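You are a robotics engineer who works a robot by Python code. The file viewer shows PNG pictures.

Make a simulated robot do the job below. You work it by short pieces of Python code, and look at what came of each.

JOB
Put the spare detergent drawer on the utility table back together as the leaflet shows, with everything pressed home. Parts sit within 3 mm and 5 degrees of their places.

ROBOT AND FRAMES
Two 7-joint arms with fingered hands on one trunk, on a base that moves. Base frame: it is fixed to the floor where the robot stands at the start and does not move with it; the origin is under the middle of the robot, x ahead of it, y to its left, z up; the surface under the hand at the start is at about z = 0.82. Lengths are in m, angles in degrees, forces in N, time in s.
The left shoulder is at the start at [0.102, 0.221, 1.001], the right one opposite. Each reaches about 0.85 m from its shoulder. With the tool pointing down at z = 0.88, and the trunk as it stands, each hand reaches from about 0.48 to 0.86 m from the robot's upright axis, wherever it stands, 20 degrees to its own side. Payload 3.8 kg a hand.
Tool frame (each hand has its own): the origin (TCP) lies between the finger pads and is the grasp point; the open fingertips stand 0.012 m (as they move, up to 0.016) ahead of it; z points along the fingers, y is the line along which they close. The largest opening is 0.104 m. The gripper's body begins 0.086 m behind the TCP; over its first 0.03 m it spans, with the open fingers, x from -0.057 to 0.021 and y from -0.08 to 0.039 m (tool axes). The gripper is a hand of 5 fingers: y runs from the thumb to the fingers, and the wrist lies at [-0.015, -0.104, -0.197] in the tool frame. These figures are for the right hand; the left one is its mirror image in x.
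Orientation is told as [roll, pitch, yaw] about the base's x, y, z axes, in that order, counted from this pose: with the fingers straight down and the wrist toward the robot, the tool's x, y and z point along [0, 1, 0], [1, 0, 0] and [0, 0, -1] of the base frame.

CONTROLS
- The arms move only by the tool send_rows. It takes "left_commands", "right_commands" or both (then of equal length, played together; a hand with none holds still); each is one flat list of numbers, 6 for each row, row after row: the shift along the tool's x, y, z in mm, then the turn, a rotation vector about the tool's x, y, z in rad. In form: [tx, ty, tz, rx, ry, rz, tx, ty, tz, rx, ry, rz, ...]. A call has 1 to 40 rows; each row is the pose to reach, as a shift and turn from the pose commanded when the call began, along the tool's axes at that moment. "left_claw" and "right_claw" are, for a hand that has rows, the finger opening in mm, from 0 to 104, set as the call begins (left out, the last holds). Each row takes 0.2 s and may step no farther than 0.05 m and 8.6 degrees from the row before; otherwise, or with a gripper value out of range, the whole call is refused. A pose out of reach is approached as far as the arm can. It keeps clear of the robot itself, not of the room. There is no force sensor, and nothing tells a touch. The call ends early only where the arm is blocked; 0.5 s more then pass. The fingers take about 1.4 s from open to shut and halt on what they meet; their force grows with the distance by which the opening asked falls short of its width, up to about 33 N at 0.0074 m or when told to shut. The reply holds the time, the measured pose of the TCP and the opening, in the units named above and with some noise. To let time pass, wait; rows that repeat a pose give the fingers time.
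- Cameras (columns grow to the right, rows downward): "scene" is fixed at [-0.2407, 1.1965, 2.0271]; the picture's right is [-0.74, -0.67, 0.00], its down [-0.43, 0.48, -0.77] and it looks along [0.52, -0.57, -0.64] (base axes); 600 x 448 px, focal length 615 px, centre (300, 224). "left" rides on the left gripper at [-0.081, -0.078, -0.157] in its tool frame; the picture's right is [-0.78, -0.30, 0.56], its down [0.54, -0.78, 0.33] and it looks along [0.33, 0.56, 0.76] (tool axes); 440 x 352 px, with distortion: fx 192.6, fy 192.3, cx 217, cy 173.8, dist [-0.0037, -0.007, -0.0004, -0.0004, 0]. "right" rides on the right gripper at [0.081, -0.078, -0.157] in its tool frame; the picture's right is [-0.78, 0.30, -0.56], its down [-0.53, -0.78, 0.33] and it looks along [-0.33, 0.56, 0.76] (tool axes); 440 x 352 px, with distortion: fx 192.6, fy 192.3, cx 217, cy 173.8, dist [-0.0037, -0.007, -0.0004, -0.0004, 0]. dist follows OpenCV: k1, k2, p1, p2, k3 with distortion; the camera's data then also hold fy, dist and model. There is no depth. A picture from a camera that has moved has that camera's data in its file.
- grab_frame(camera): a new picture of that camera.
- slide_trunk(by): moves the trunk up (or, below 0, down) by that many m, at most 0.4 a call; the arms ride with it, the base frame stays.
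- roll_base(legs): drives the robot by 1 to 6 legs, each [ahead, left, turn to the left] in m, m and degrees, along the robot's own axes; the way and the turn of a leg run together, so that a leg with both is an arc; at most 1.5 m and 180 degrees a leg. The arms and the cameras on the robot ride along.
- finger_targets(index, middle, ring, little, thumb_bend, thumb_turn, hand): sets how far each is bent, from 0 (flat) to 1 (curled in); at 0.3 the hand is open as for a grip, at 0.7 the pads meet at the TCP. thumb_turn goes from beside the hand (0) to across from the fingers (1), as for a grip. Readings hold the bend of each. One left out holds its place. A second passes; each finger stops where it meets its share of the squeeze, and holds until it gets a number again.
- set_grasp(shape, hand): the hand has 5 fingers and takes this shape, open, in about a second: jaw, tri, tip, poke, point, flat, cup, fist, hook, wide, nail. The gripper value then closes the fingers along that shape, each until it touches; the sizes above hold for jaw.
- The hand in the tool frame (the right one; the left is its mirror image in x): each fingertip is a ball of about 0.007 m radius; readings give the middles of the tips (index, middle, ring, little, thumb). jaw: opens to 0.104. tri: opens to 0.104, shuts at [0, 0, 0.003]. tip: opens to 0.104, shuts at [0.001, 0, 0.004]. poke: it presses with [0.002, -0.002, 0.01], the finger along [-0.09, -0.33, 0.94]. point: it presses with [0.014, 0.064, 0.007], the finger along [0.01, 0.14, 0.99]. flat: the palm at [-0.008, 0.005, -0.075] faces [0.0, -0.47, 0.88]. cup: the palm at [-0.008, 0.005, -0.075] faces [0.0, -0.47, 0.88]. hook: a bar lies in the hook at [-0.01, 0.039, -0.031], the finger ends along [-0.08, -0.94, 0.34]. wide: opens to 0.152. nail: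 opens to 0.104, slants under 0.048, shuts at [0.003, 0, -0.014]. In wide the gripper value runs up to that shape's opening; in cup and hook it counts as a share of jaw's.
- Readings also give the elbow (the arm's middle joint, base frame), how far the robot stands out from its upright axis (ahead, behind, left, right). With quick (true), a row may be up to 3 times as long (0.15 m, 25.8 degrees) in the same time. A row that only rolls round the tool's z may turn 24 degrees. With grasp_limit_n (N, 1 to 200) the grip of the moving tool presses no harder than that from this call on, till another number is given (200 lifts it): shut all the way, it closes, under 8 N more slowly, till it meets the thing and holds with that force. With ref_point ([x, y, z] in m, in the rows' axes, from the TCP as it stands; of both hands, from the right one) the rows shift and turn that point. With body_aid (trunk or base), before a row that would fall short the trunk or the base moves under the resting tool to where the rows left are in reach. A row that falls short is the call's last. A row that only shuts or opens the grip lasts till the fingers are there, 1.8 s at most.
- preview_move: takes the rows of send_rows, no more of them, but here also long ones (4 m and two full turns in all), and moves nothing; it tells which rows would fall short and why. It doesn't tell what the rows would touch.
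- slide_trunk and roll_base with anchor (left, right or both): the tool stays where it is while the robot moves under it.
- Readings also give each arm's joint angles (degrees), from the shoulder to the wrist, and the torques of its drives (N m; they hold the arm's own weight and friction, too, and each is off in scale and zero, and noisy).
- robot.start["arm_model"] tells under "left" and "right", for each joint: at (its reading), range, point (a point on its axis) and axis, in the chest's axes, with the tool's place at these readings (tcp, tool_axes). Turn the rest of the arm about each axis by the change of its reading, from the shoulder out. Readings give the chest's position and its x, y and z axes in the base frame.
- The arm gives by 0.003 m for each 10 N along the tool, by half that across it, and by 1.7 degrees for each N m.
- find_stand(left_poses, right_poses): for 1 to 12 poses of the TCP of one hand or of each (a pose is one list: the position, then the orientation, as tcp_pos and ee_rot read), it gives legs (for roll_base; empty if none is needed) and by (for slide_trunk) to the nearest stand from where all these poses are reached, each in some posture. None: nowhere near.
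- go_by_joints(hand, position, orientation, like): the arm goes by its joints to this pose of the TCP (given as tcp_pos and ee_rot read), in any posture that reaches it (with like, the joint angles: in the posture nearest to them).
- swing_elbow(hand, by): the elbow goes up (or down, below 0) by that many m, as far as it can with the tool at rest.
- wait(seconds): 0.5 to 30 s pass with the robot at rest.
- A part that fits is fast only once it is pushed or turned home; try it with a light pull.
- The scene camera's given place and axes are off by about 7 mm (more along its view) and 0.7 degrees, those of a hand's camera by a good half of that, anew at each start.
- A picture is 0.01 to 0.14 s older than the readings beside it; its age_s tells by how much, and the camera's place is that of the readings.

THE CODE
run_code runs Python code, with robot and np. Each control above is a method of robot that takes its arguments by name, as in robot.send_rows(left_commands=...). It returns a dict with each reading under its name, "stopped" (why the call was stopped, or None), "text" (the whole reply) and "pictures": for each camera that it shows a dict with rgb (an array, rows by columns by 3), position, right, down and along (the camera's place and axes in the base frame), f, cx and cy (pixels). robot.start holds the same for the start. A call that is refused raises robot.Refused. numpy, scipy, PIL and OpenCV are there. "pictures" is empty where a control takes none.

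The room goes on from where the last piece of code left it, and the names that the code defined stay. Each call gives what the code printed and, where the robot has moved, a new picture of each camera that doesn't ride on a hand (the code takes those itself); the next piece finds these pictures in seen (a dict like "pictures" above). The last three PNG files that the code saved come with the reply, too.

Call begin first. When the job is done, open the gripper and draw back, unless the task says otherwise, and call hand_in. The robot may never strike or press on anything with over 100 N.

Request:
begin()

```text
The code runs in /workdir/runs/start0.
t: 0.0
left_tcp_pos: [0.3789, 0.4602, 1.0795]
left_ee_rot: [0.0, -0.1, 0.0]
left_opening: 0.1038
left_shape: jaw
left_bend: [0.3, 0.3, 0.3, 0.3, 0.3, 0.97]
left_fingertips: [[-0.0058, 0.0581, 0.0025], [0.0114, 0.0592, 0.0038], [0.0282, 0.0596, -0.0005], [0.0434, 0.0568, -0.0188], [-0.0001, -0.0589, 0.0017]]
left_joint angles: [28.0, 82.2, 52.5, 108.0, 90.8, -115.2, 13.1]
left_joint torques: [3.42, 9.89, 4.86, 0.38, -0.02, 0.85, -0.05]
left_elbow: [0.1228, 0.5144, 0.986]
right_tcp_pos: [0.5324, 0.011, 1.0502]
right_ee_rot: [0.0, 0.0, -0.1]
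right_opening: 0.1039
right_shape: jaw
right_bend: [0.3, 0.3, 0.3, 0.3, 0.3, 0.97]
right_fingertips: [[0.0071, 0.0576, 0.0026], [-0.011, 0.0592, 0.004], [-0.0275, 0.0587, 0.0004], [-0.0426, 0.0571, -0.0191], [0.0001, -0.0593, 0.0024]]
right_joint angles: [123.3, 17.9, -64.0, 95.1, -111.0, 109.3, -111.4]
right_joint torques: [12.55, 0.41, 6.4, -1.19, -0.61, -0.4, 0.1]
right_elbow: [0.3769, -0.2848, 1.0837]
trunk travel left (down, up): [-0.1, 0.356]
robot x, y, heading: [0.0028, 0.0054, 0.0]
stands out: [0.609, 0.317, 0.573, 0.357]
chest position: [0.0641, 0.0009, 1.0141]
chest axes: [[0.9459, 0.0, -0.3246], [0.0, 1.0, -0.0001], [0.3246, 0.0001, 0.9459]]
at 0 s; pictures: scene
```

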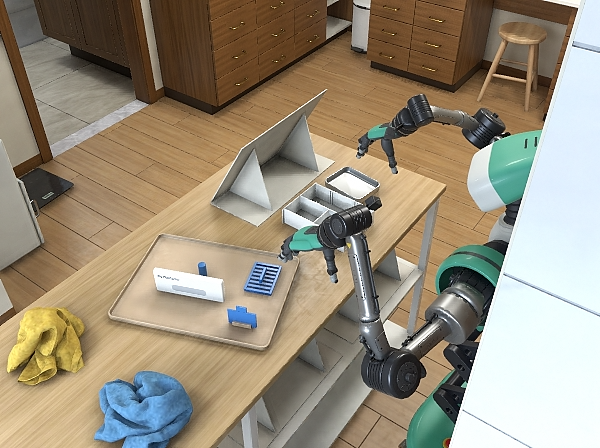

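```python
from PIL import Image
import json, time
print(robot.start.keys())
print(robot.start['arm_model'])
def save(pic,name,s=2,box=None):
    im=Image.fromarray(pic['rgb'] if isinstance(pic,dict) else pic)
    if box: im=im.crop(box)
    im=im.resize((int(im.width*s),int(im.height*s)),Image.LANCZOS); im.save(name)
r=robot.grab_frame(camera='left'); L0=r['pictures']['left']; save(L0,'l.png',2)
r=robot.grab_frame(camera='right'); R0=r['pictures']['right']; save(R0,'r.png',2)
print({k:v for k,v in R0.items() if k!='rgb'})
print(r.keys())
S0=robot.start['pictures']['scene']
save(S0,'s.png',4,(100,80,400,360))
```

```text
dict_keys(['stopped', 'text', 't', 'left_tcp_pos', 'left_ee_rot', 'left_opening', 'left_shape', 'left_bend', 'left_fingertips', 'left_joint angles', 'left_joint torques', 'left_elbow', 'right_tcp_pos', 'right_ee_rot', 'right_opening', 'right_shape', 'right_bend', 'right_fingertips', 'right_joint angles', 'right_joint torques', 'right_elbow', 'trunk travel left (down, up)', 'robot x, y, heading', 'stands out', 'chest position', 'chest axes', 'pictures', 'arm_model'])
{'left': {'at': [27.95, 82.22, 52.48, 108.02, 90.84, -115.17, 13.05], 'range': [[-66.0, 170.0], [-23.0, 147.0], [-147.0, 147.0], [2.0, 144.0], [-164.0, 164.0], [-115.0, 115.0], [-172.0, 172.0]], 'point': [[0.0396, 0.152, 0.0002], [0.0396, 0.221, 0.0002], [0.0452, 0.3078, -0.0103], [0.0632, 0.5135, -0.0057], [0.0813, 0.5209, 0.1015], [0.1129, 0.4753, 0.3176], [0.1585, 0.4752, 0.2868]], 'axis': [[0.0, -1.0, -0.0001], [0.8832, 0.0, 0.469], [-0.0635, -0.9908, 0.1195], [0.9835, -0.0824, -0.161], [-0.1415, 0.2044, -0.9686], [-0.1272, -0.9741, -0.187], [-0.8284, 0.0007, 0.5602]], 'slides': [False, False, False, False, False, False, False], 'tcp': [0.2757, 0.4602, 0.1649], 'tool_axes': [[0.0007, 1.0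, -0.0001], [0.9459, -0.0006, 0.3244], [0.3244, -0.0003, -0.9459]]}, 'right': {'at': [123.31, 17.94, -63.96, 95.08, -110.96, 109.27, -111.42], 'range': [[-66.0, 170.0], [-23.0, 147.0], [-147.0, 147.0], [2.0, 144.0], [-164.0, 164.0], [-115.0, 115.0], [-172.0, 172.0]], 'point': [[0.0396, -0.1522, 0.0002], [0.0396, -0.2212, 0.0001], [0.1093, -0.2482, 0.0459], [0.2715, -0.2859, 0.1681], [0.2864, -0.2005, 0.2343], [0.2685, -0.0045, 0.3393], [0.314, -0.0045, 0.3084]], 'axis': [[0.0, -1.0, -0.0001], [0.5495, 0.0001, -0.8355], [0.7949, -0.308, 0.5227], [-0.6067, -0.4178, 0.6763], [-0.0805, 0.8787, 0.4706], [-0.5215, 0.3652, -0.7711], [0.8284, 0.0002, -0.5601]], 'slides': [False, False, False, False, False, False, False], 'tcp': [0.4313, 0.0105, 0.1866], 'tool_axes': [[-0.0001, 1.0, 0.0002], [0.9459, 0.0, 0.3245], [0.3245, 0.0002, -0.9459]]}}
{'position': array([0.457 , 0.0921, 1.2081]), 'right': array([ 0.2965, -0.7763,  0.5563]), 'down': array([-0.7772, -0.5346, -0.3319]), 'along': array([ 0.555 , -0.334 , -0.7618]), 'f': 192.6, 'cx': 217.0, 'cy': 173.8, 'fy': 192.3, 'dist': array([-0.0037, -0.007 , -0.0004, -0.0004,  0.    ]), 'model': 'radial', 'age_s': 0.029}
dict_keys(['stopped', 'text', 'taken', 'pictures'])
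at 0 s; pictures: l.png, r.png, s.png
```

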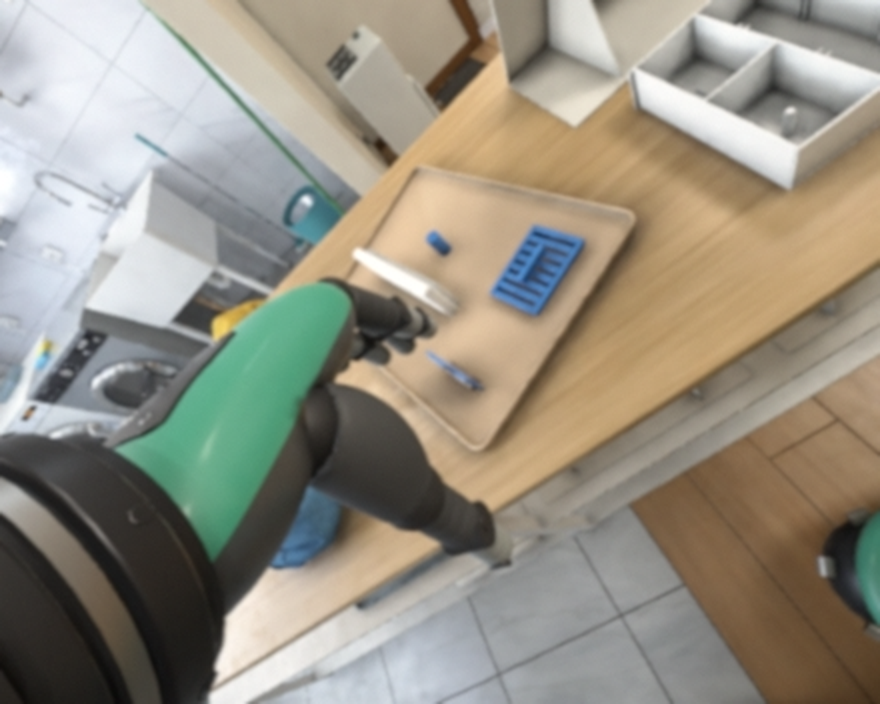

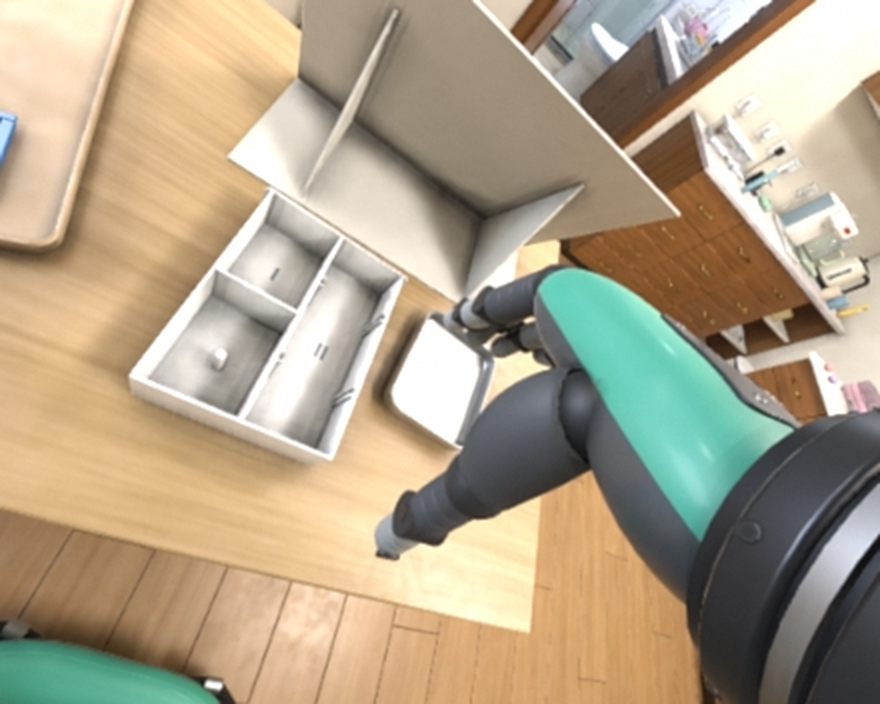

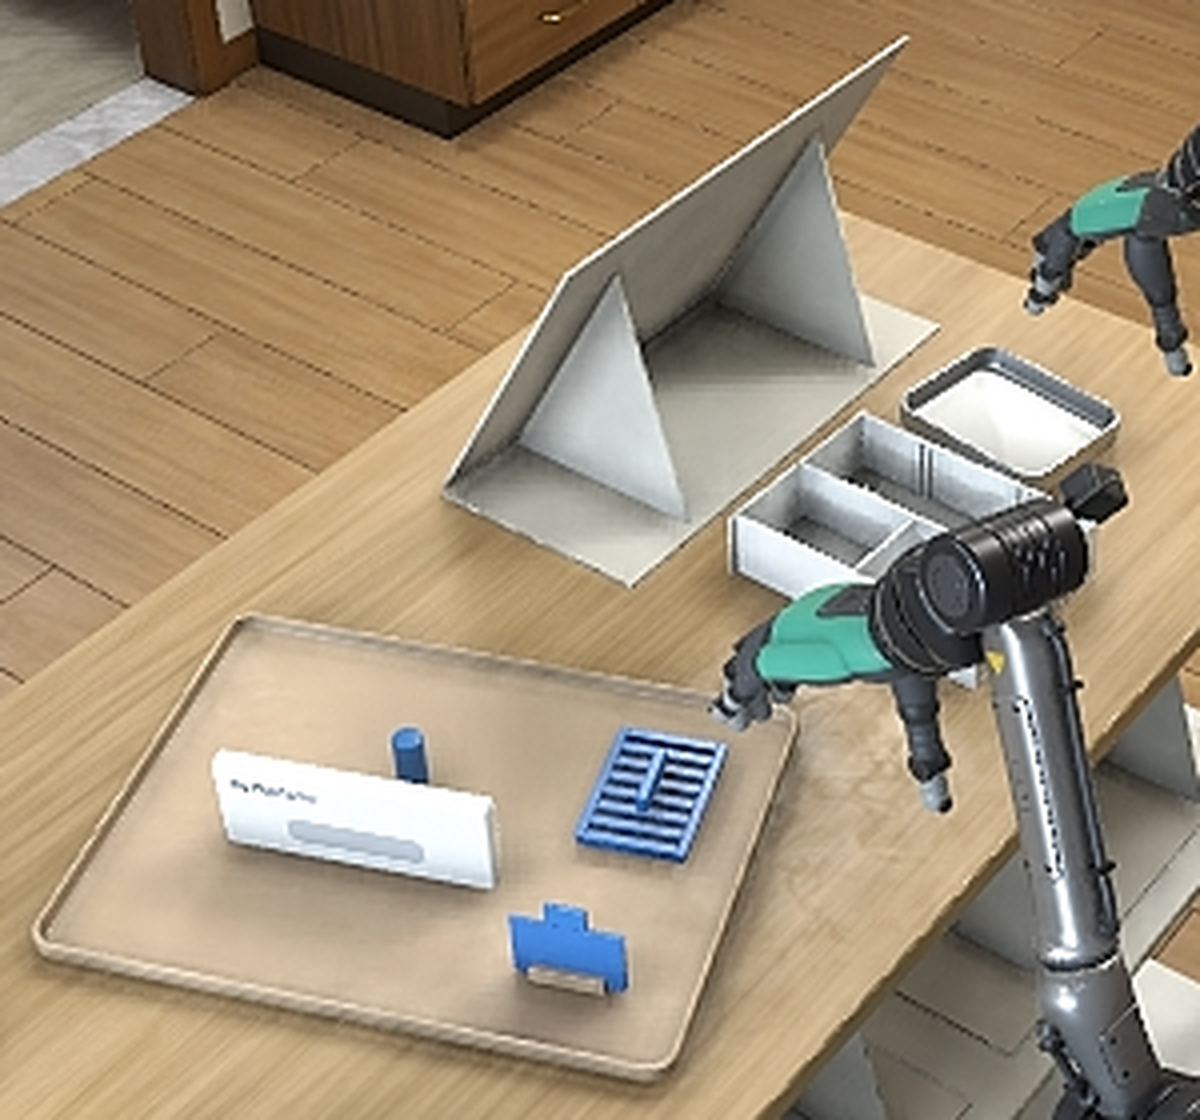

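```python
import cv2
from scipy.spatial.transform import Rotation as Rot
R0m=np.array([[0,1,0],[1,0,0],[0,0,-1]],float).T
def rpy2R(rpy): return Rot.from_euler('xyz',rpy,degrees=True).as_matrix()@R0m
def R2rpy(R): return Rot.from_matrix(R@R0m.T).as_euler('xyz',degrees=True)
def ray(pic,u,v):
    if 'dist' in pic and pic['dist'] is not None:
        K=np.array([[pic['f'],0,pic['cx']],[0,pic.get('fy',pic['f']),pic['cy']],[0,0,1]])
        x,y=cv2.undistortPoints(np.array([[[u,v]]],float),K,np.array(pic['dist'],float))[0,0]
    else:
        x,y=(u-pic['cx'])/pic['f'],(v-pic['cy'])/pic['f']
    d=np.array(pic['right'])*x+np.array(pic['down'])*y+np.array(pic['along'])
    return np.array(pic['position']),d/np.linalg.norm(d)
def onz(pic,u,v,z):
    o,d=ray(pic,u,v); return o+d*(z-o[2])/d[2]
def proj(pic,P):
    P=np.atleast_2d(P)-np.array(pic['position'])
    c=np.stack([P@pic['right'],P@pic['down'],P@pic['along']],1)
    x=c[:,0]/c[:,2];y=c[:,1]/c[:,2]
    if 'dist' in pic and pic['dist'] is not None:
        k1,k2,p1,p2,k3=pic['dist']; r2=x*x+y*y; g=1+k1*r2+k2*r2*r2+k3*r2**3
        x,y=x*g+2*p1*x*y+p2*(r2+2*x*x), y*g+p1*(r2+2*y*y)+2*p2*x*y
    return np.stack([x*pic['f']+pic['cx'],y*pic.get('fy',pic['f'])+pic['cy']],1)
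def tri(obs):
    A=np.zeros((3,3));b=np.zeros(3);rs=[]
    for pic,u,v in obs:
        o,d=ray(pic,u,v);M=np.eye(3)-np.outer(d,d);A+=M;b+=M@o;rs.append((o,M))
    P=np.linalg.solve(A,b)
    return P,[round(float(np.linalg.norm(M@(P-o))),4) for o,M in rs]
np.set_printoptions(precision=4,suppress=True,linewidth=150)
def sp(x,y): return (100+x/4,80+y/4)
for n,(x,y) in dict(stand_fl=(445,492),stand_nl=(632,585),stand_nr=(940,326),tray_a=(240,617),tray_b=(800,705),tray_c=(665,1080),tray_d=(35,945),panel_l=(228,842),panel_r=(495,888),div=(570,990),grid=(650,810),cap=(412,780),dr=(732,572),dish=(1010,430)).items():
    print(n,onz(S0,*sp(x,y),0.82))
print('table',[onz(S0,u,v,0.82) for u,v in [(446,186),(310,134),(0,326),(205,447)]])
print(tri([(S0,*sp(907,38)),(R0,680/2,214/2)]))
print(tri([(S0,*sp(632,585)),(R0,229/2,157/2),(L0,574/2,125/2)]))
print(tri([(S0,*sp(735,515)),(R0,271/2,188/2),(L0,633/2,69/2)]))
print(tri([(S0,*sp(863,411)),(R0,405/2,277/2)]))
print(tri([(S0,446,186),(R0,529/2,632/2)]))
print(tri([(R0,131/2,374/2),(L0,797/2,148/2)]))
```

```text
stand_fl [1.006  0.2489 0.82  ]
stand_nl [0.8148 0.2292 0.82  ]
stand_nr [ 0.8652 -0.1953  0.82  ]
tray_a [1.0048 0.4527 0.82  ]
tray_b [0.6307 0.2417 0.82  ]
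tray_c [0.4652 0.5459 0.82  ]
tray_d [0.8432 0.743  0.82  ]
panel_l [0.8249 0.6021 0.82  ]
panel_r [0.6604 0.5089 0.82  ]
div [0.5601 0.5358 0.82  ]
grid [0.6357 0.3886 0.82  ]
cap [0.7783 0.4794 0.82  ]
dr [0.7693 0.1669 0.82  ]
dish [ 0.726  -0.1182  0.82  ]
table [array([ 0.5038, -0.3321,  0.82  ]), array([ 1.0486, -0.271 ,  0.82  ]), array([1.0199, 0.9487, 0.82  ]), array([0.3794, 0.8173, 0.82  ])]
(array([ 0.914 , -0.1979,  1.0777]), [0.0005, 0.0005])
(array([0.7964, 0.239 , 0.8241]), [0.0112, 0.0031, 0.0092])
(array([0.7492, 0.1727, 0.877 ]), [0.0125, 0.0037, 0.0113])
(array([0.767 , 0.0122, 0.8803]), [0.0088, 0.0088])
(array([ 0.4767, -0.2752,  0.8636]), [0.0011, 0.0011])
(array([0.5258, 0.1561, 0.8748]), [0.0042, 0.0042])
at 0 s; pictures: none, as the robot has not moved
```

```python
for n,(u,v) in dict(cab1_corner=(213,113),cab1_far=(326,43),cab2_l=(370,66),cab2_r=(453,96),stool_leg1=(478,100),stool_leg2=(526,112),bin=(358,52),doorpost=(150,103),scale=(72,185),fridge=(42,248),tableleg=(412,335),wall=(545,130)).items():
    print(n,onz(S0,u,v,0))
# top-down map of floor
xs=np.arange(3.0,-1.0,-0.005); ys=np.arange(1.5,-3.0,-0.005)
X,Y=np.meshgrid(xs,ys,indexing='ij')
P=np.stack([X.ravel(),Y.ravel(),np.zeros(X.size)],1)
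uv=proj(S0,P).astype(np.float32)
im=cv2.remap(S0['rgb'],uv[:,0].reshape(X.shape),uv[:,1].reshape(X.shape),cv2.INTER_LINEAR)
def mp(x,y): return (int((1.5-y)/0.005),int((3-x)/0.005))
for g in np.arange(-3,3.01,0.5):
    cv2.line(im,mp(g,1.5),mp(g,-3),(255,0,0),1); cv2.line(im,mp(3,g),mp(-1,g),(255,0,0),1)
    cv2.putText(im,f'{g}',mp(g,1.5),0,0.5,(255,255,0)); cv2.putText(im,f'{g}',mp(2.9,g),0,0.5,(255,255,0))
Image.fromarray(im).save('map.png')
save(S0,'s.png',2)
```

```text
cab1_corner [ 2.5629 -1.034   0.    ]
cab1_far [ 2.7284 -2.3608  0.    ]
cab2_l [ 2.225 -2.271  0.   ]
cab2_r [ 1.5292 -2.2874  0.    ]
stool_leg1 [ 1.3751 -2.3527  0.    ]
stool_leg2 [ 1.0615 -2.4217  0.    ]
bin [ 2.4396 -2.4007  0.    ]
doorpost [ 2.9738 -0.8382  0.    ]
scale [2.5446 0.0177 0.    ]
fridge [2.1951 0.4004 0.    ]
tableleg [ 0.5465 -0.3664  0.    ]
wall [ 0.8694 -2.2944  0.    ]
at 0 s; pictures: map.png, s.png
```

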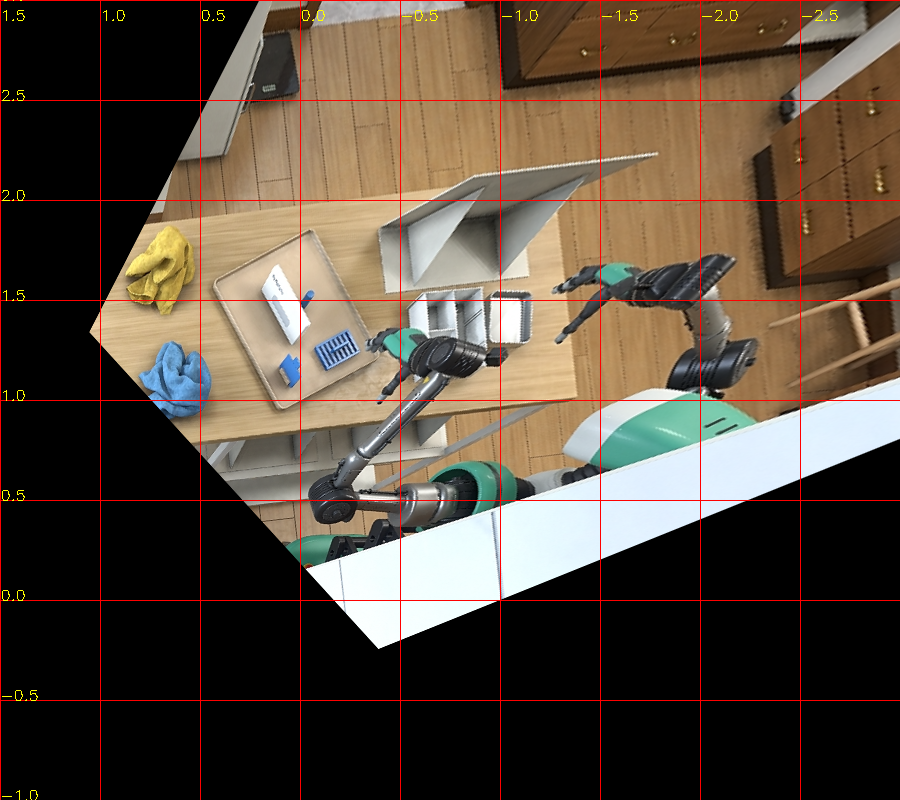

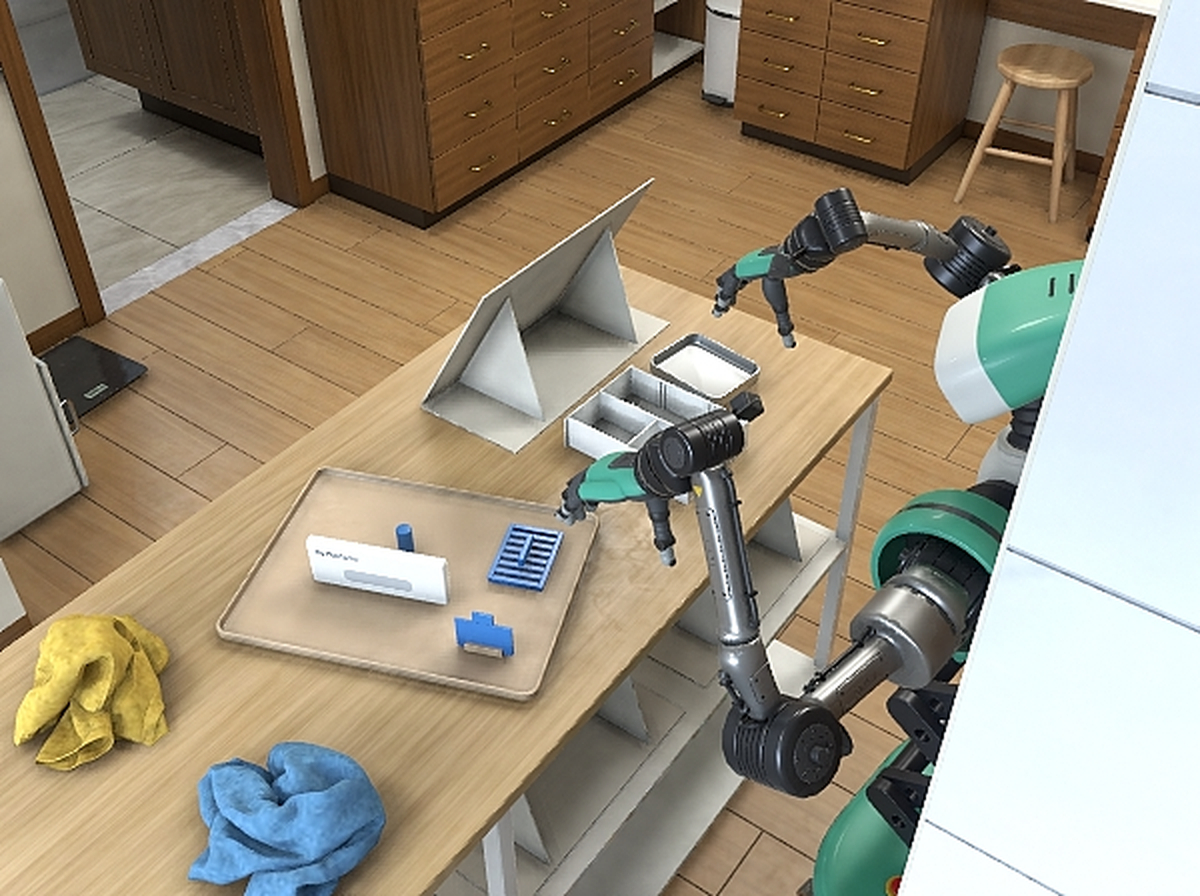

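```python
st=dict(robot.start)
def upd(r):
    for k,v in r.items():
        if k not in('pictures',): st[k]=v
    if r.get('stopped'): print('STOPPED:',r['stopped'])
    return r
def pose(h): return np.array(st[h+'_tcp_pos'],float), rpy2R(st[h+'_ee_rot'])
def rows_to(p0,Ra,way,step=0.03,dstep=7):
    rows=[];pp,Rp=p0,Ra
    for p1,R1 in way:
        rv=Rot.from_matrix(Rp.T@R1).as_rotvec()
        n=max(1,int(np.ceil(max(np.linalg.norm(p1-pp)/step,np.degrees(np.linalg.norm(rv))/dstep))))
        for i in range(1,n+1):
            p=pp+(p1-pp)*i/n; R=Rp@Rot.from_rotvec(rv*i/n).as_matrix()
            rows.append(list(Ra.T@(p-p0)*1000)+list(Rot.from_matrix(Ra.T@R).as_rotvec()))
        pp,Rp=p1,R1
    return rows
def flat(rows): return [float(x) for r in rows for x in r]
def preview(h,way):
    p0,Ra=pose(h)
    way=[(np.array(p,float),R) for p,R in way]
    rows=rows_to(p0,Ra,way,0.1,25)
    r=robot.preview_move(**{h+'_commands':flat(rows)}); return r['text']
def move(h,p=None,R=None,step=0.03,dstep=7,claw=None,verbose=True,**kw):
    p0,Ra=pose(h)
    p=p0 if p is None else np.array(p,float); R=Ra if R is None else R
    rows=rows_to(p0,Ra,[(p,R)],step,dstep)
    if len(rows)>40:
        rv=Rot.from_matrix(Ra.T@R).as_rotvec()
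        move(h,(p0+p)/2,Ra@Rot.from_rotvec(rv/2).as_matrix(),step,dstep,claw,False,**kw)
        return move(h,p,R,step,dstep,claw,verbose,**kw)
    a={h+'_commands':flat(rows)}
    if claw is not None: a[h+'_claw']=claw
    r=upd(robot.send_rows(**a,**kw))
    p1,R1=pose(h)
    if verbose: print(h,'at',p1,np.array(st[h+'_ee_rot']),'err mm',(p1-p)*1000,'deg',round(np.degrees(Rot.from_matrix(R.T@R1).magnitude()),2),'open',st[h+'_opening'])
    return r
def grab(c): return robot.grab_frame(camera=c)['pictures'][c]
print(preview('right',[([0.42,-0.2,1.12],rpy2R([0,-20,-70]))]))
```

```text
right hand would fall short: row 3 (row 3: joint 1, 6 at its end (1 is at the shoulder); short by 0.083 m and 24.0 degrees; the last pose is in reach with the trunk moved by 0.1 m; with body_aid the robot looks for a place from which the rows are in reach)
right fingertips at the last pose, as now bent (base frame): [[0.446, -0.251, 1.137], [0.43, -0.258, 1.137], [0.414, -0.262, 1.14], [0.397, -0.26, 1.158], [0.402, -0.149, 1.098]]
at 0 s; pictures: scene
```

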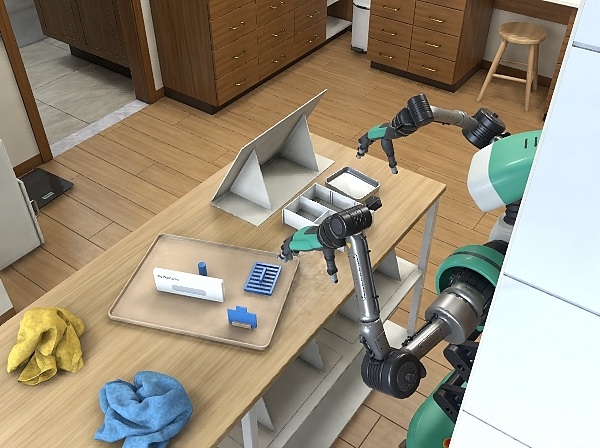

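```python
r=upd(robot.slide_trunk(by=0.25)); print(r['text'])
AM=robot.start['arm_model']
def fk_chest(h,q,links=False):
    m=AM[h]; R=np.eye(3); t=np.zeros(3); pts=[]
    for i in range(7):
        a=np.array(m['axis'][i]);a=a/np.linalg.norm(a);p=np.array(m['point'][i])
        pts.append(R@p+t)
        Ri=Rot.from_rotvec(a*np.radians(q[i]-m['at'][i])).as_matrix()
        t=R@(p-Ri@p)+t; R=R@Ri
    T=np.array(m['tool_axes']).T
    out=(R@np.array(m['tcp'])+t, R@T)
    return out+(pts,) if links else out
def chest(): return np.array(st['chest position']),np.array(st['chest axes']).T
def fk(h,q,ch=None):
    c,C=ch or chest(); p,R=fk_chest(h,q); return c+C@p,C@R
for h in('left','right'):
    p,R=fk(h,st[h+'_joint angles']); print(p,R2rpy(R),pose(h)[0])
save(grab('right'),'r.png',2)
```

```text
t: 3.6
left_tcp_pos: [0.38, 0.4606, 1.328]
left_ee_rot: [0.0, -0.1, -0.1]
left_opening: 0.1038
left_shape: jaw
left_bend: [0.3, 0.3, 0.3, 0.3, 0.3, 0.97]
left_fingertips: [[-0.0058, 0.0581, 0.0025], [0.0114, 0.0592, 0.0038], [0.0282, 0.0596, -0.0005], [0.0434, 0.0568, -0.0188], [-0.0001, -0.0589, 0.0017]]
left_joint angles: [27.6, 89.9, 18.7, 101.7, 91.5, -97.3, 11.7]
left_joint torques: [4.93, 9.41, 7.4, -0.14, 0.04, 0.92, -0.06]
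left_elbow: [0.0409, 0.5135, 1.295]
right_tcp_pos: [0.5332, 0.0114, 1.2988]
right_ee_rot: [0.2, -0.1, 0.1]
right_opening: 0.1039
right_shape: jaw
right_bend: [0.3, 0.3, 0.3, 0.3, 0.3, 0.97]
right_fingertips: [[0.0071, 0.0576, 0.0026], [-0.011, 0.0592, 0.004], [-0.0275, 0.0587, 0.0004], [-0.0426, 0.0571, -0.0191], [0.0001, -0.0593, 0.0024]]
right_joint angles: [112.6, 17.3, -80.0, 80.6, -106.2, 92.0, -118.3]
right_joint torques: [14.48, 0.16, 7.1, -2.76, -0.56, -0.35, 0.11]
right_elbow: [0.2834, -0.28, 1.3859]
trunk travel left (down, up): [-0.35, 0.106]
robot x, y, heading: [0.0029, 0.0054, 0.0]
stands out: [0.61, 0.317, 0.569, 0.35]
chest position: [-0.019, -0.0, 1.2777]
chest axes: [[0.9995, 0.0, -0.0329], [0.0, 1.0, -0.0002], [0.0329, 0.0002, 0.9995]]
[0.38   0.4604 1.3286] [-0.0299  0.022  -0.103 ] [0.38   0.4606 1.328 ]
[0.5344 0.0108 1.2991] [ 0.2216 -0.197   0.0614] [0.5332 0.0114 1.2988]
at 4 s; pictures: scene, r.png
```

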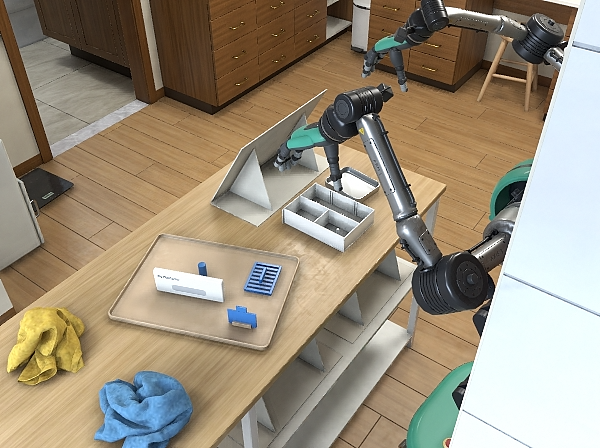

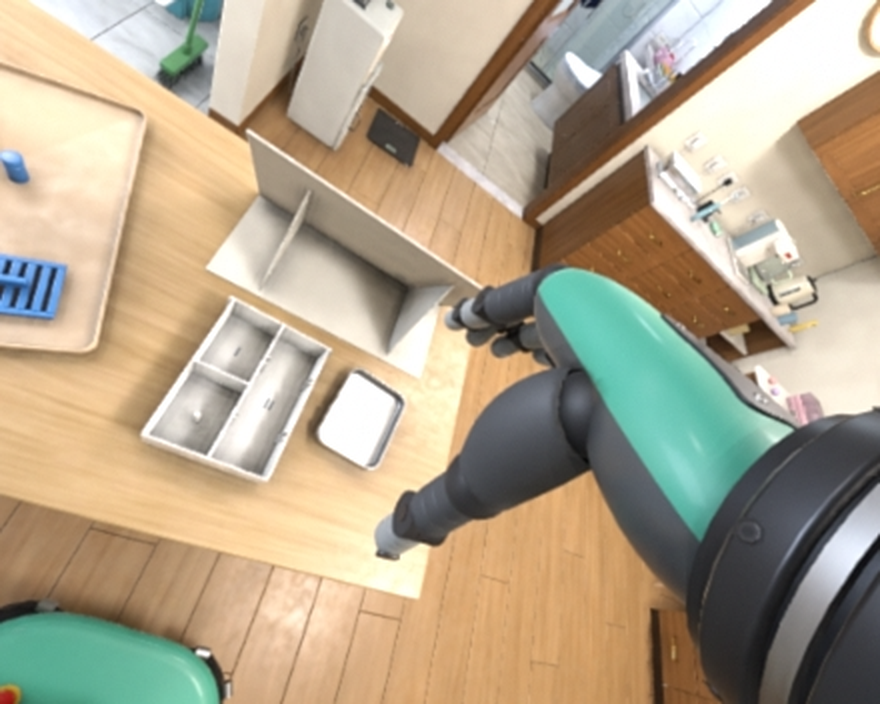

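```python
Ra=grab('right')
print(onz(Ra,655/2,610/2,0),onz(Ra,655/2,700/2,0), onz(Ra,230/2,690/2,0))
print(preview('right',[([0.45,-0.3,1.3],rpy2R([0,0,-45]))]))
move('right',[0.45,-0.3,1.3],rpy2R([0,0,-45]))
Rb=grab('right');save(Rb,'r.png',2)
```

```text
[ 0.878 -2.395  0.   ] [ 0.471 -2.391  0.   ] [ 0.135  -0.3309  0.    ]
every row is in reach
right fingertips at the last pose, as now bent (base frame): [[0.494, -0.337, 1.3], [0.483, -0.35, 1.299], [0.471, -0.362, 1.303], [0.459, -0.371, 1.322], [0.407, -0.259, 1.301]]
right at [ 0.4482 -0.3009  1.304 ] [ -0.1   0.1 -44.9] err mm [-1.8 -0.9  4. ] deg 0.17 open 0.1039
at 6 s; pictures: scene, r.png
```

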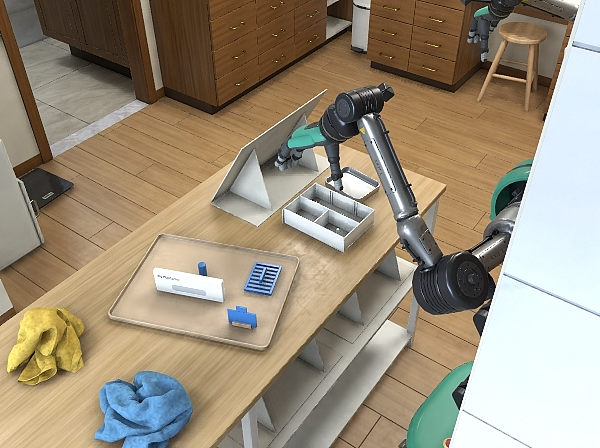

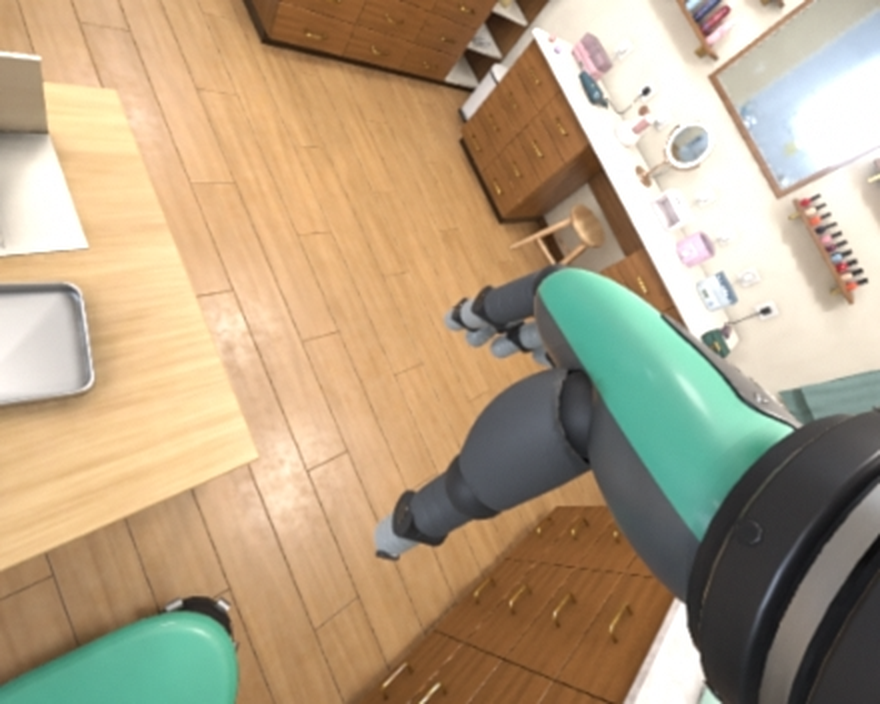

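```python
print(onz(Rb,555/2,507/2,0),onz(Rb,440/2,622/2,0),onz(Rb,348/2,703/2,0))
print('table corners',onz(Rb,258/2,457/2,0.82),onz(Rb,115/2,88/2,0.82), tri([(Rb,258/2,457/2),(Ra,419/2,598/2),(R0,529/2,632/2)]))
print('base',onz(Rb,230/2,602/2,0.05))
print(st['text'])
```

```text
[-0.2306 -1.8019  0.    ] [-0.3119 -0.9567  0.    ] [-0.3275 -0.5557  0.    ]
table corners [ 0.4764 -0.3235  0.82  ] [ 1.1344 -0.2584  0.82  ] (array([ 0.4794, -0.3241,  0.8154]), [0.0029, 0.0026, 0.0006])
base [ 0.137  -0.3126  0.05  ]
t: 6.5
left_tcp_pos: [0.3791, 0.4611, 1.331]
left_ee_rot: [-0.1, -0.2, -0.1]
left_opening: 0.1038
left_shape: jaw
left_bend: [0.3, 0.3, 0.3, 0.3, 0.3, 0.97]
left_fingertips: [[-0.0058, 0.0581, 0.0025], [0.0114, 0.0592, 0.0038], [0.0282, 0.0596, -0.0005], [0.0434, 0.0568, -0.0188], [-0.0001, -0.0589, 0.0017]]
left_joint angles: [27.6, 89.9, 18.7, 101.8, 91.5, -97.3, 11.8]
left_joint torques: [4.63, 9.34, 7.23, 0.09, -0.03, 0.88, -0.06]
left_elbow: [0.0393, 0.5143, 1.2998]
right_tcp_pos: [0.4482, -0.3009, 1.304]
right_ee_rot: [-0.1, 0.1, -44.9]
right_opening: 0.1039
right_shape: jaw
right_bend: [0.3, 0.3, 0.3, 0.3, 0.3, 0.97]
right_fingertips: [[0.0071, 0.0576, 0.0026], [-0.011, 0.0592, 0.004], [-0.0275, 0.0587, 0.0004], [-0.0426, 0.0571, -0.0191], [0.0001, -0.0593, 0.0024]]
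right_joint angles: [124.0, 60.7, -89.0, 108.7, -104.4, 112.0, -97.4]
right_joint torques: [10.09, -3.94, 6.3, -2.65, -0.74, -0.07, 0.03]
right_elbow: [0.1626, -0.4622, 1.3663]
right joints allow a turn about the tool's z of: [70.0, -70.0]
trunk travel left (down, up): [-0.35, 0.106]
robot x, y, heading: [0.0028, 0.0054, 0.0]
stands out: [0.504, 0.317, 0.57, 0.528]
chest position: [-0.02, 0.0026, 1.2776]
chest axes: [[0.9995, 0.0, -0.032], [0.0, 1.0, -0.0003], [0.032, 0.0003, 0.9995]]
at 6 s; pictures: none, as the robot has not moved
```

```python
for z in (0.1,0.2,0.3):
    print(z,[onz(Ra,u/2,v/2,z)[:2] for u,v in [(0,620),(55,612),(190,650),(220,700)]])
print(preview('right',[([0.35,-0.35,1.25],rpy2R([-10,25,-45]))]))
```

```text
0.1 [array([0.166, 0.242]), array([0.2083, 0.1577]), array([ 0.2125, -0.1604]), array([ 0.1334, -0.2888])]
0.2 [array([0.1875, 0.2309]), array([0.2267, 0.1528]), array([ 0.2306, -0.1418]), array([ 0.1573, -0.2608])]
0.3 [array([0.2089, 0.2198]), array([0.245 , 0.1479]), array([ 0.2486, -0.1232]), array([ 0.1812, -0.2328])]
every row is in reach
right fingertips at the last pose, as now bent (base frame): [[0.39, -0.382, 1.221], [0.38, -0.395, 1.222], [0.37, -0.408, 1.229], [0.367, -0.422, 1.249], [0.312, -0.311, 1.272]]
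at 6 s; pictures: scene
```

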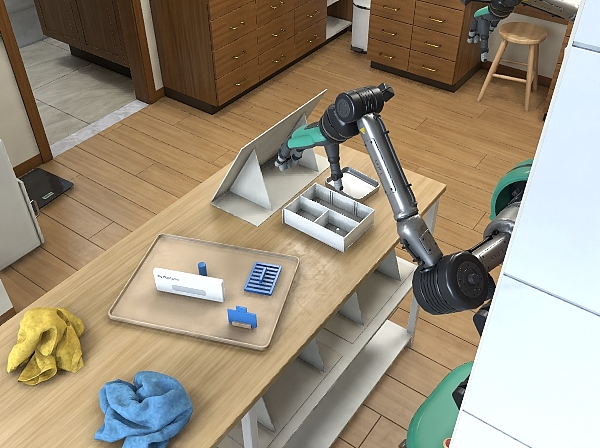

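```python
move('right',[0.35,-0.35,1.25],rpy2R([-10,25,-45]))
Rc=grab('right');save(Rc,'r.png',2)
```

```text
right at [ 0.3487 -0.3506  1.2487] [ -9.7  24.8 -45.1] err mm [-1.3 -0.6 -1.3] deg 0.41 open 0.1035
at 8 s; pictures: scene, r.png
```

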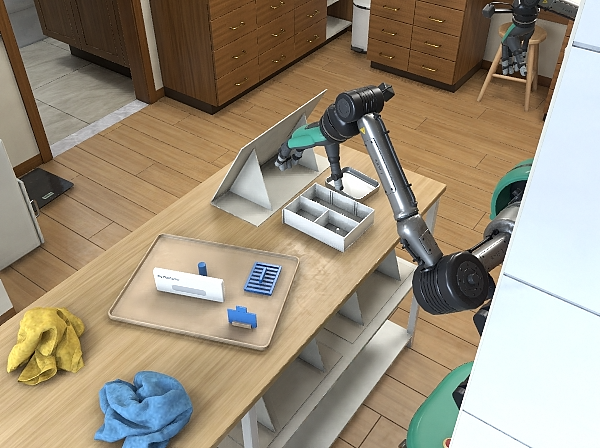

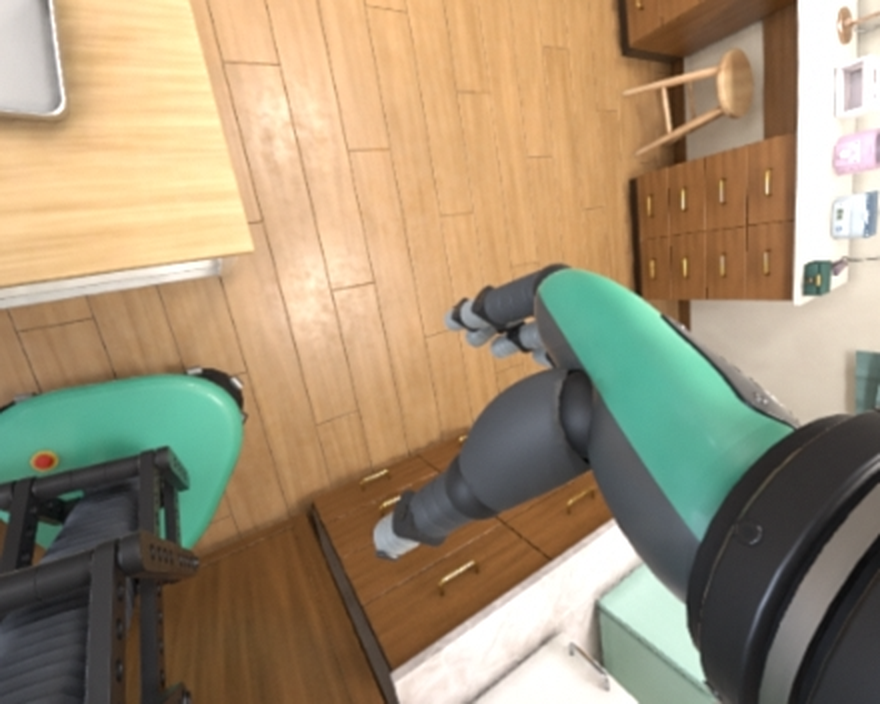

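```python
print('handle',tri([(Rc,375/2,477/2),(Rb,396/2,677/2)]))
print('bottom corner',onz(Rc,312/2,503/2,0.0),onz(Rc,312/2,503/2,0.08))
for z in (0.8,0.85,0.9): print(z,onz(Rc,392/2,675/2,z),onz(Rc,612/2,520/2,z),onz(Rb,675/2,600/2,z),onz(Rb,626/2,703/2,z))
print('left panel bottom', onz(Rc,200/2,555/2,0), onz(Rc,305/2,510/2,0))
print('table leg', onz(Rc,220/2,265/2,0.8))
print(st['stands out'])
```

```text
handle (array([-0.2659, -0.6683,  0.1659]), [0.0042, 0.0042])
bottom corner [-0.3717 -0.4669  0.    ] [-0.3268 -0.4556  0.08  ]
0.8 [-0.3302 -0.4516  0.8   ] [-0.2637 -1.1121  0.8   ] [-0.2588 -1.2385  0.8   ] [-0.2931 -0.905   0.8   ]
0.85 [-0.2687 -0.4365  0.85  ] [-0.2077 -1.0429  0.85  ] [-0.2051 -1.159   0.85  ] [-0.2368 -0.8507  0.85  ]
0.9 [-0.2073 -0.4214  0.9   ] [-0.1517 -0.9737  0.9   ] [-0.1514 -1.0795  0.9   ] [-0.1805 -0.7965  0.9   ]
left panel bottom [-0.4219 -0.091   0.    ] [-0.3899 -0.4386  0.    ]
table leg [ 0.4624 -0.2814  0.8   ]
[0.454, 0.317, 0.569, 0.565]
at 8 s; pictures: none, as the robot has not moved
```

```python
r=upd(robot.roll_base(legs=[[0.11,0,0],[0.04,-0.45,0]]))
print(st['robot x, y, heading'],st['stands out'])
Rd=grab('right');save(Rd,'r.png',2)
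```

```text
[0.1494, -0.4511, 0.3] [0.454, 0.369, 0.572, 0.562]
at 13 s; pictures: scene, r.png
```

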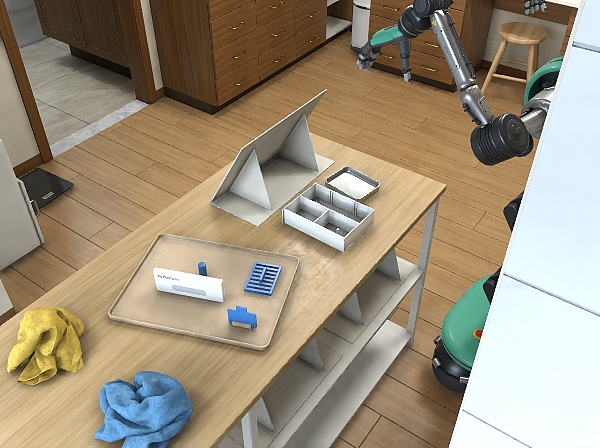

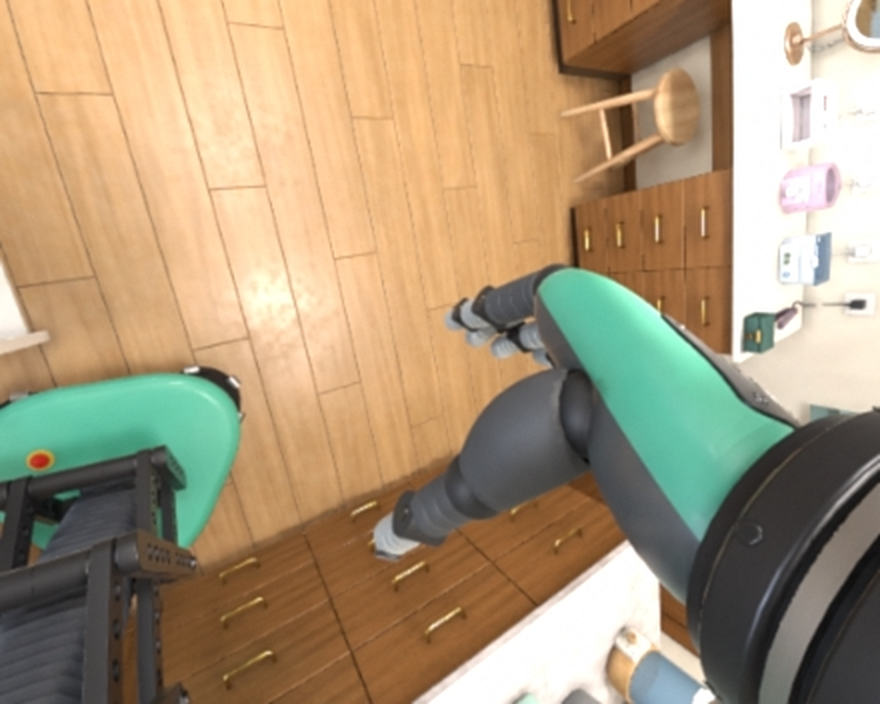

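```python
S1=seen['scene']
r=upd(robot.roll_base(legs=[[0.07,-0.5,0],[1.2,0,0]]))
print(st['robot x, y, heading'],st['stands out'])
move('right',np.array(st['robot x, y, heading'][:2]+[0])+[0.5,-0.15,1.27],rpy2R([0,0,0]))
r=upd(robot.roll_base(legs=[[0,0,90]]))
print(st['robot x, y, heading'],st['stands out'])
Re=grab('right');save(Re,'r.png',2); save(grab('left'),'l.png',2)
```

```text
[1.4268, -0.9457, 0.6] [0.454, 0.375, 0.569, 0.564]
right at [ 1.928  -1.0948  1.2686] [0.  0.2 0. ] err mm [ 1.2  0.9 -1.4] deg 0.2 open 0.1035
[1.4261, -0.9503, 90.3] [0.575, 0.346, 0.57, 0.492]
at 31 s; pictures: scene, r.png, l.png
```

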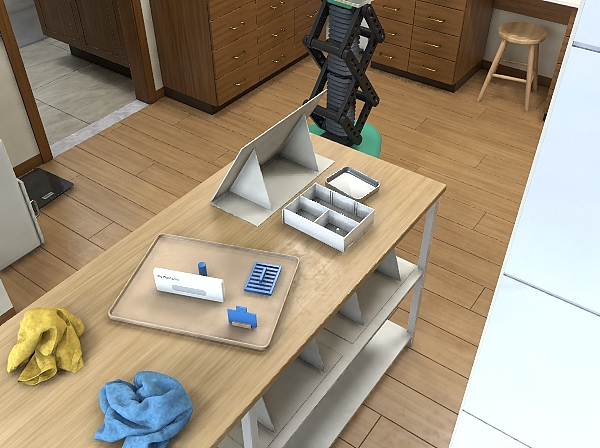

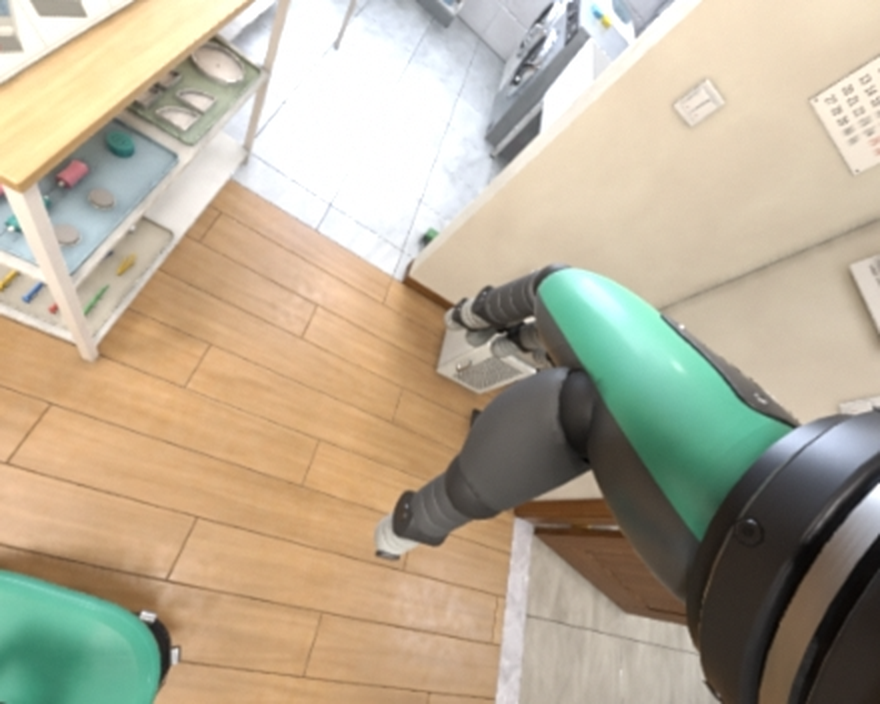

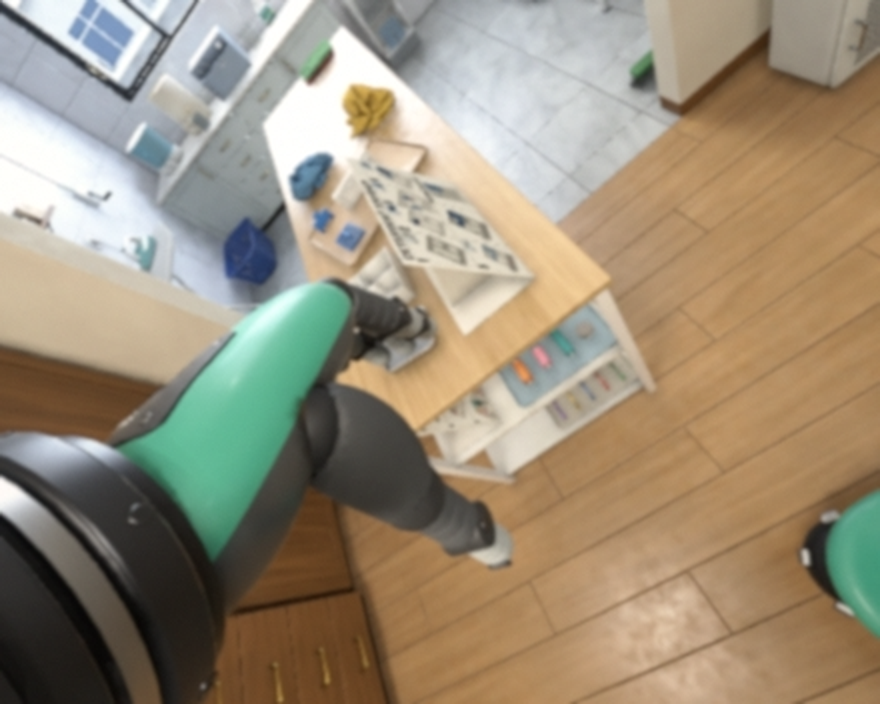

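```python
print('wall corner',onz(Re,405/2,282/2,0),'cab',onz(Re,438/2,372/2,0),'leg',onz(Re,90/2,360/2,0))
CAM={'right':(np.array([0.081,-0.078,-0.157]),np.array([[-0.78,0.30,-0.56],[-0.53,-0.78,0.33],[-0.33,0.56,0.76]]).T),
     'left':(np.array([-0.081,-0.078,-0.157]),np.array([[-0.78,-0.30,0.56],[0.54,-0.78,0.33],[0.33,0.56,0.76]]).T)}
p,R=pose('right'); Cw=np.stack([Re['right'],Re['down'],Re['along']],1)
print(R.T@(Re['position']-p),R.T@Cw)
for h in CAM:
    U,_,Vt=np.linalg.svd(CAM[h][1]); CAM[h]=(CAM[h][0],U@Vt)
def campic(h,p,R):
    c,C=CAM[h]; W=R@C
    return dict(position=p+R@c,right=W[:,0],down=W[:,1],along=W[:,2],f=192.6,fy=192.3,cx=217,cy=173.8,dist=R0['dist'])
def look_pose(h,R,target,dist,uv=(150,130)):
    pic=campic(h,np.zeros(3),R); o,d=ray(pic,*uv)
    return np.array(target)-d*dist-o
from scipy.optimize import least_squares
def ik(h,p,R,ch=None,q0=None,w=0.002):
    rg=np.array(AM[h]['range']); mid=rg.mean(1); half=(rg[:,1]-rg[:,0])/2
    q0=np.clip(np.array(st[h+'_joint angles'] if q0 is None else q0,float),rg[:,0]+.1,rg[:,1]-.1)
    def f(q):
        pp,RR=fk(h,q,ch)
        return np.r_[(pp-p),Rot.from_matrix(R.T@RR).as_rotvec()*0.2,w*((q-mid)/half)**3]
    s=least_squares(f,q0,bounds=(rg[:,0],rg[:,1]),max_nfev=60)
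    e=f(s.x); return s.x.round(0),round(float(np.linalg.norm(e[:6])),4),round(float(np.min(np.minimum(s.x-rg[:,0],rg[:,1]-s.x))),0)
def Rz(a): return Rot.from_euler('z',a,degrees=True).as_matrix()
def chest_at(x,y,hd):
    c,C=chest(); bx,by,bh=st['robot x, y, heading']
    D=Rz(hd-bh); return D@(c-[bx,by,0])+[x,y,0], D@C
LC=np.array([0.95,0.02,0.955])
for rpy in ([0,-20,200],[0,-25,190],[-20,-30,190],[20,-30,190]):
    R=rpy2R(rpy); p=look_pose('right',R,LC,0.33,(160,120))
    pic=campic('right',p,R)
    print(rpy,p,pic['position'],pic['right'],ik('right',p,R,chest_at(1.72,-0.2,170)))
```

```text
wall corner [1.855  0.7404 0.    ] cab [2.1901 0.4009 0.    ] leg [ 1.1071 -0.2292  0.    ]
[ 0.0808 -0.0796 -0.1587] [[-0.7762 -0.5354 -0.333 ]
 [ 0.2951 -0.7752  0.5585]
 [-0.5572  0.3353  0.7597]]
[0, -20, 200] [1.0649 0.1631 1.0017] [1.2119 0.1304 1.1226] [-0.3486  0.6998  0.6235] (array([  93.,   42., -117.,   68.,  -90.,    8., -172.]), 0.0305, 0.0)
[0, -25, 190] [1.0914 0.1416 0.9879] [1.2405 0.0856 1.0972] [-0.168   0.7592  0.6288] (array([  81.,   48., -100.,   75., -132.,   11., -138.]), 0.0, 32.0)
[-20, -30, 190] [1.1136 0.1058 0.9969] [1.2617 0.0001 1.0617] [0.0416 0.5556 0.8304] (array([  30.,   30.,  -27.,   91., -164.,   40., -172.]), 0.0227, 0.0)
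[20, -30, 190] [1.0699 0.1659 0.9405] [1.2266 0.1707 1.0533] [-0.2861  0.8838  0.3702] (array([  78.,   29., -126.,   30., -141.,  -38.,  -96.]), 0.0, 21.0)
at 31 s; pictures: none, as the robot has not moved
```

```python
def drive_to(x,y,hd=None):
    bx,by,bh=st['robot x, y, heading']
    d=Rz(-bh)@np.array([x-bx,y-by,0]); legs=[]
    if np.hypot(d[0],d[1])>0.003: legs.append([float(d[0]),float(d[1]),0])
    if hd is not None:
        t=(hd-bh+180)%360-180
        if abs(t)>0.3: legs.append([0,0,float(t)])
    r=upd(robot.roll_base(legs=legs)); print('base',st['robot x, y, heading'],st['stands out']); return r
drive_to(1.72,-0.9); drive_to(1.72,-0.2,170)
R=rpy2R([0,-25,190]); p=np.array([1.15,0.14,1.04])
print(preview('right',[(p,R)]))
```

```text
base [1.7204, -0.8961, 90.0] [0.575, 0.332, 0.568, 0.494]
base [1.7196, -0.208, 170.7] [0.575, 0.358, 0.57, 0.492]
every row is in reach
right fingertips at the last pose, as now bent (base frame): [[1.098, 0.124, 1.062], [1.094, 0.141, 1.061], [1.092, 0.158, 1.065], [1.099, 0.174, 1.081], [1.202, 0.148, 1.013]]
at 43 s; pictures: scene
```

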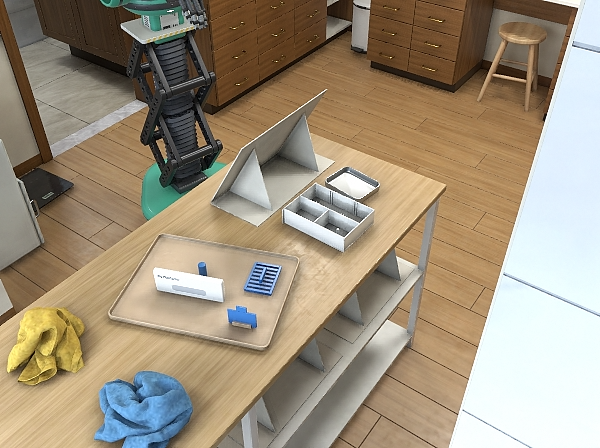

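```python
move('right',p,R)
F1=grab('right');save(F1,'r.png',3)
```

```text
right at [1.1488 0.1399 1.0402] [   0.1  -25.  -170.3] err mm [-1.2 -0.1  0.2] deg 0.27 open 0.1035
at 46 s; pictures: scene, r.png
```

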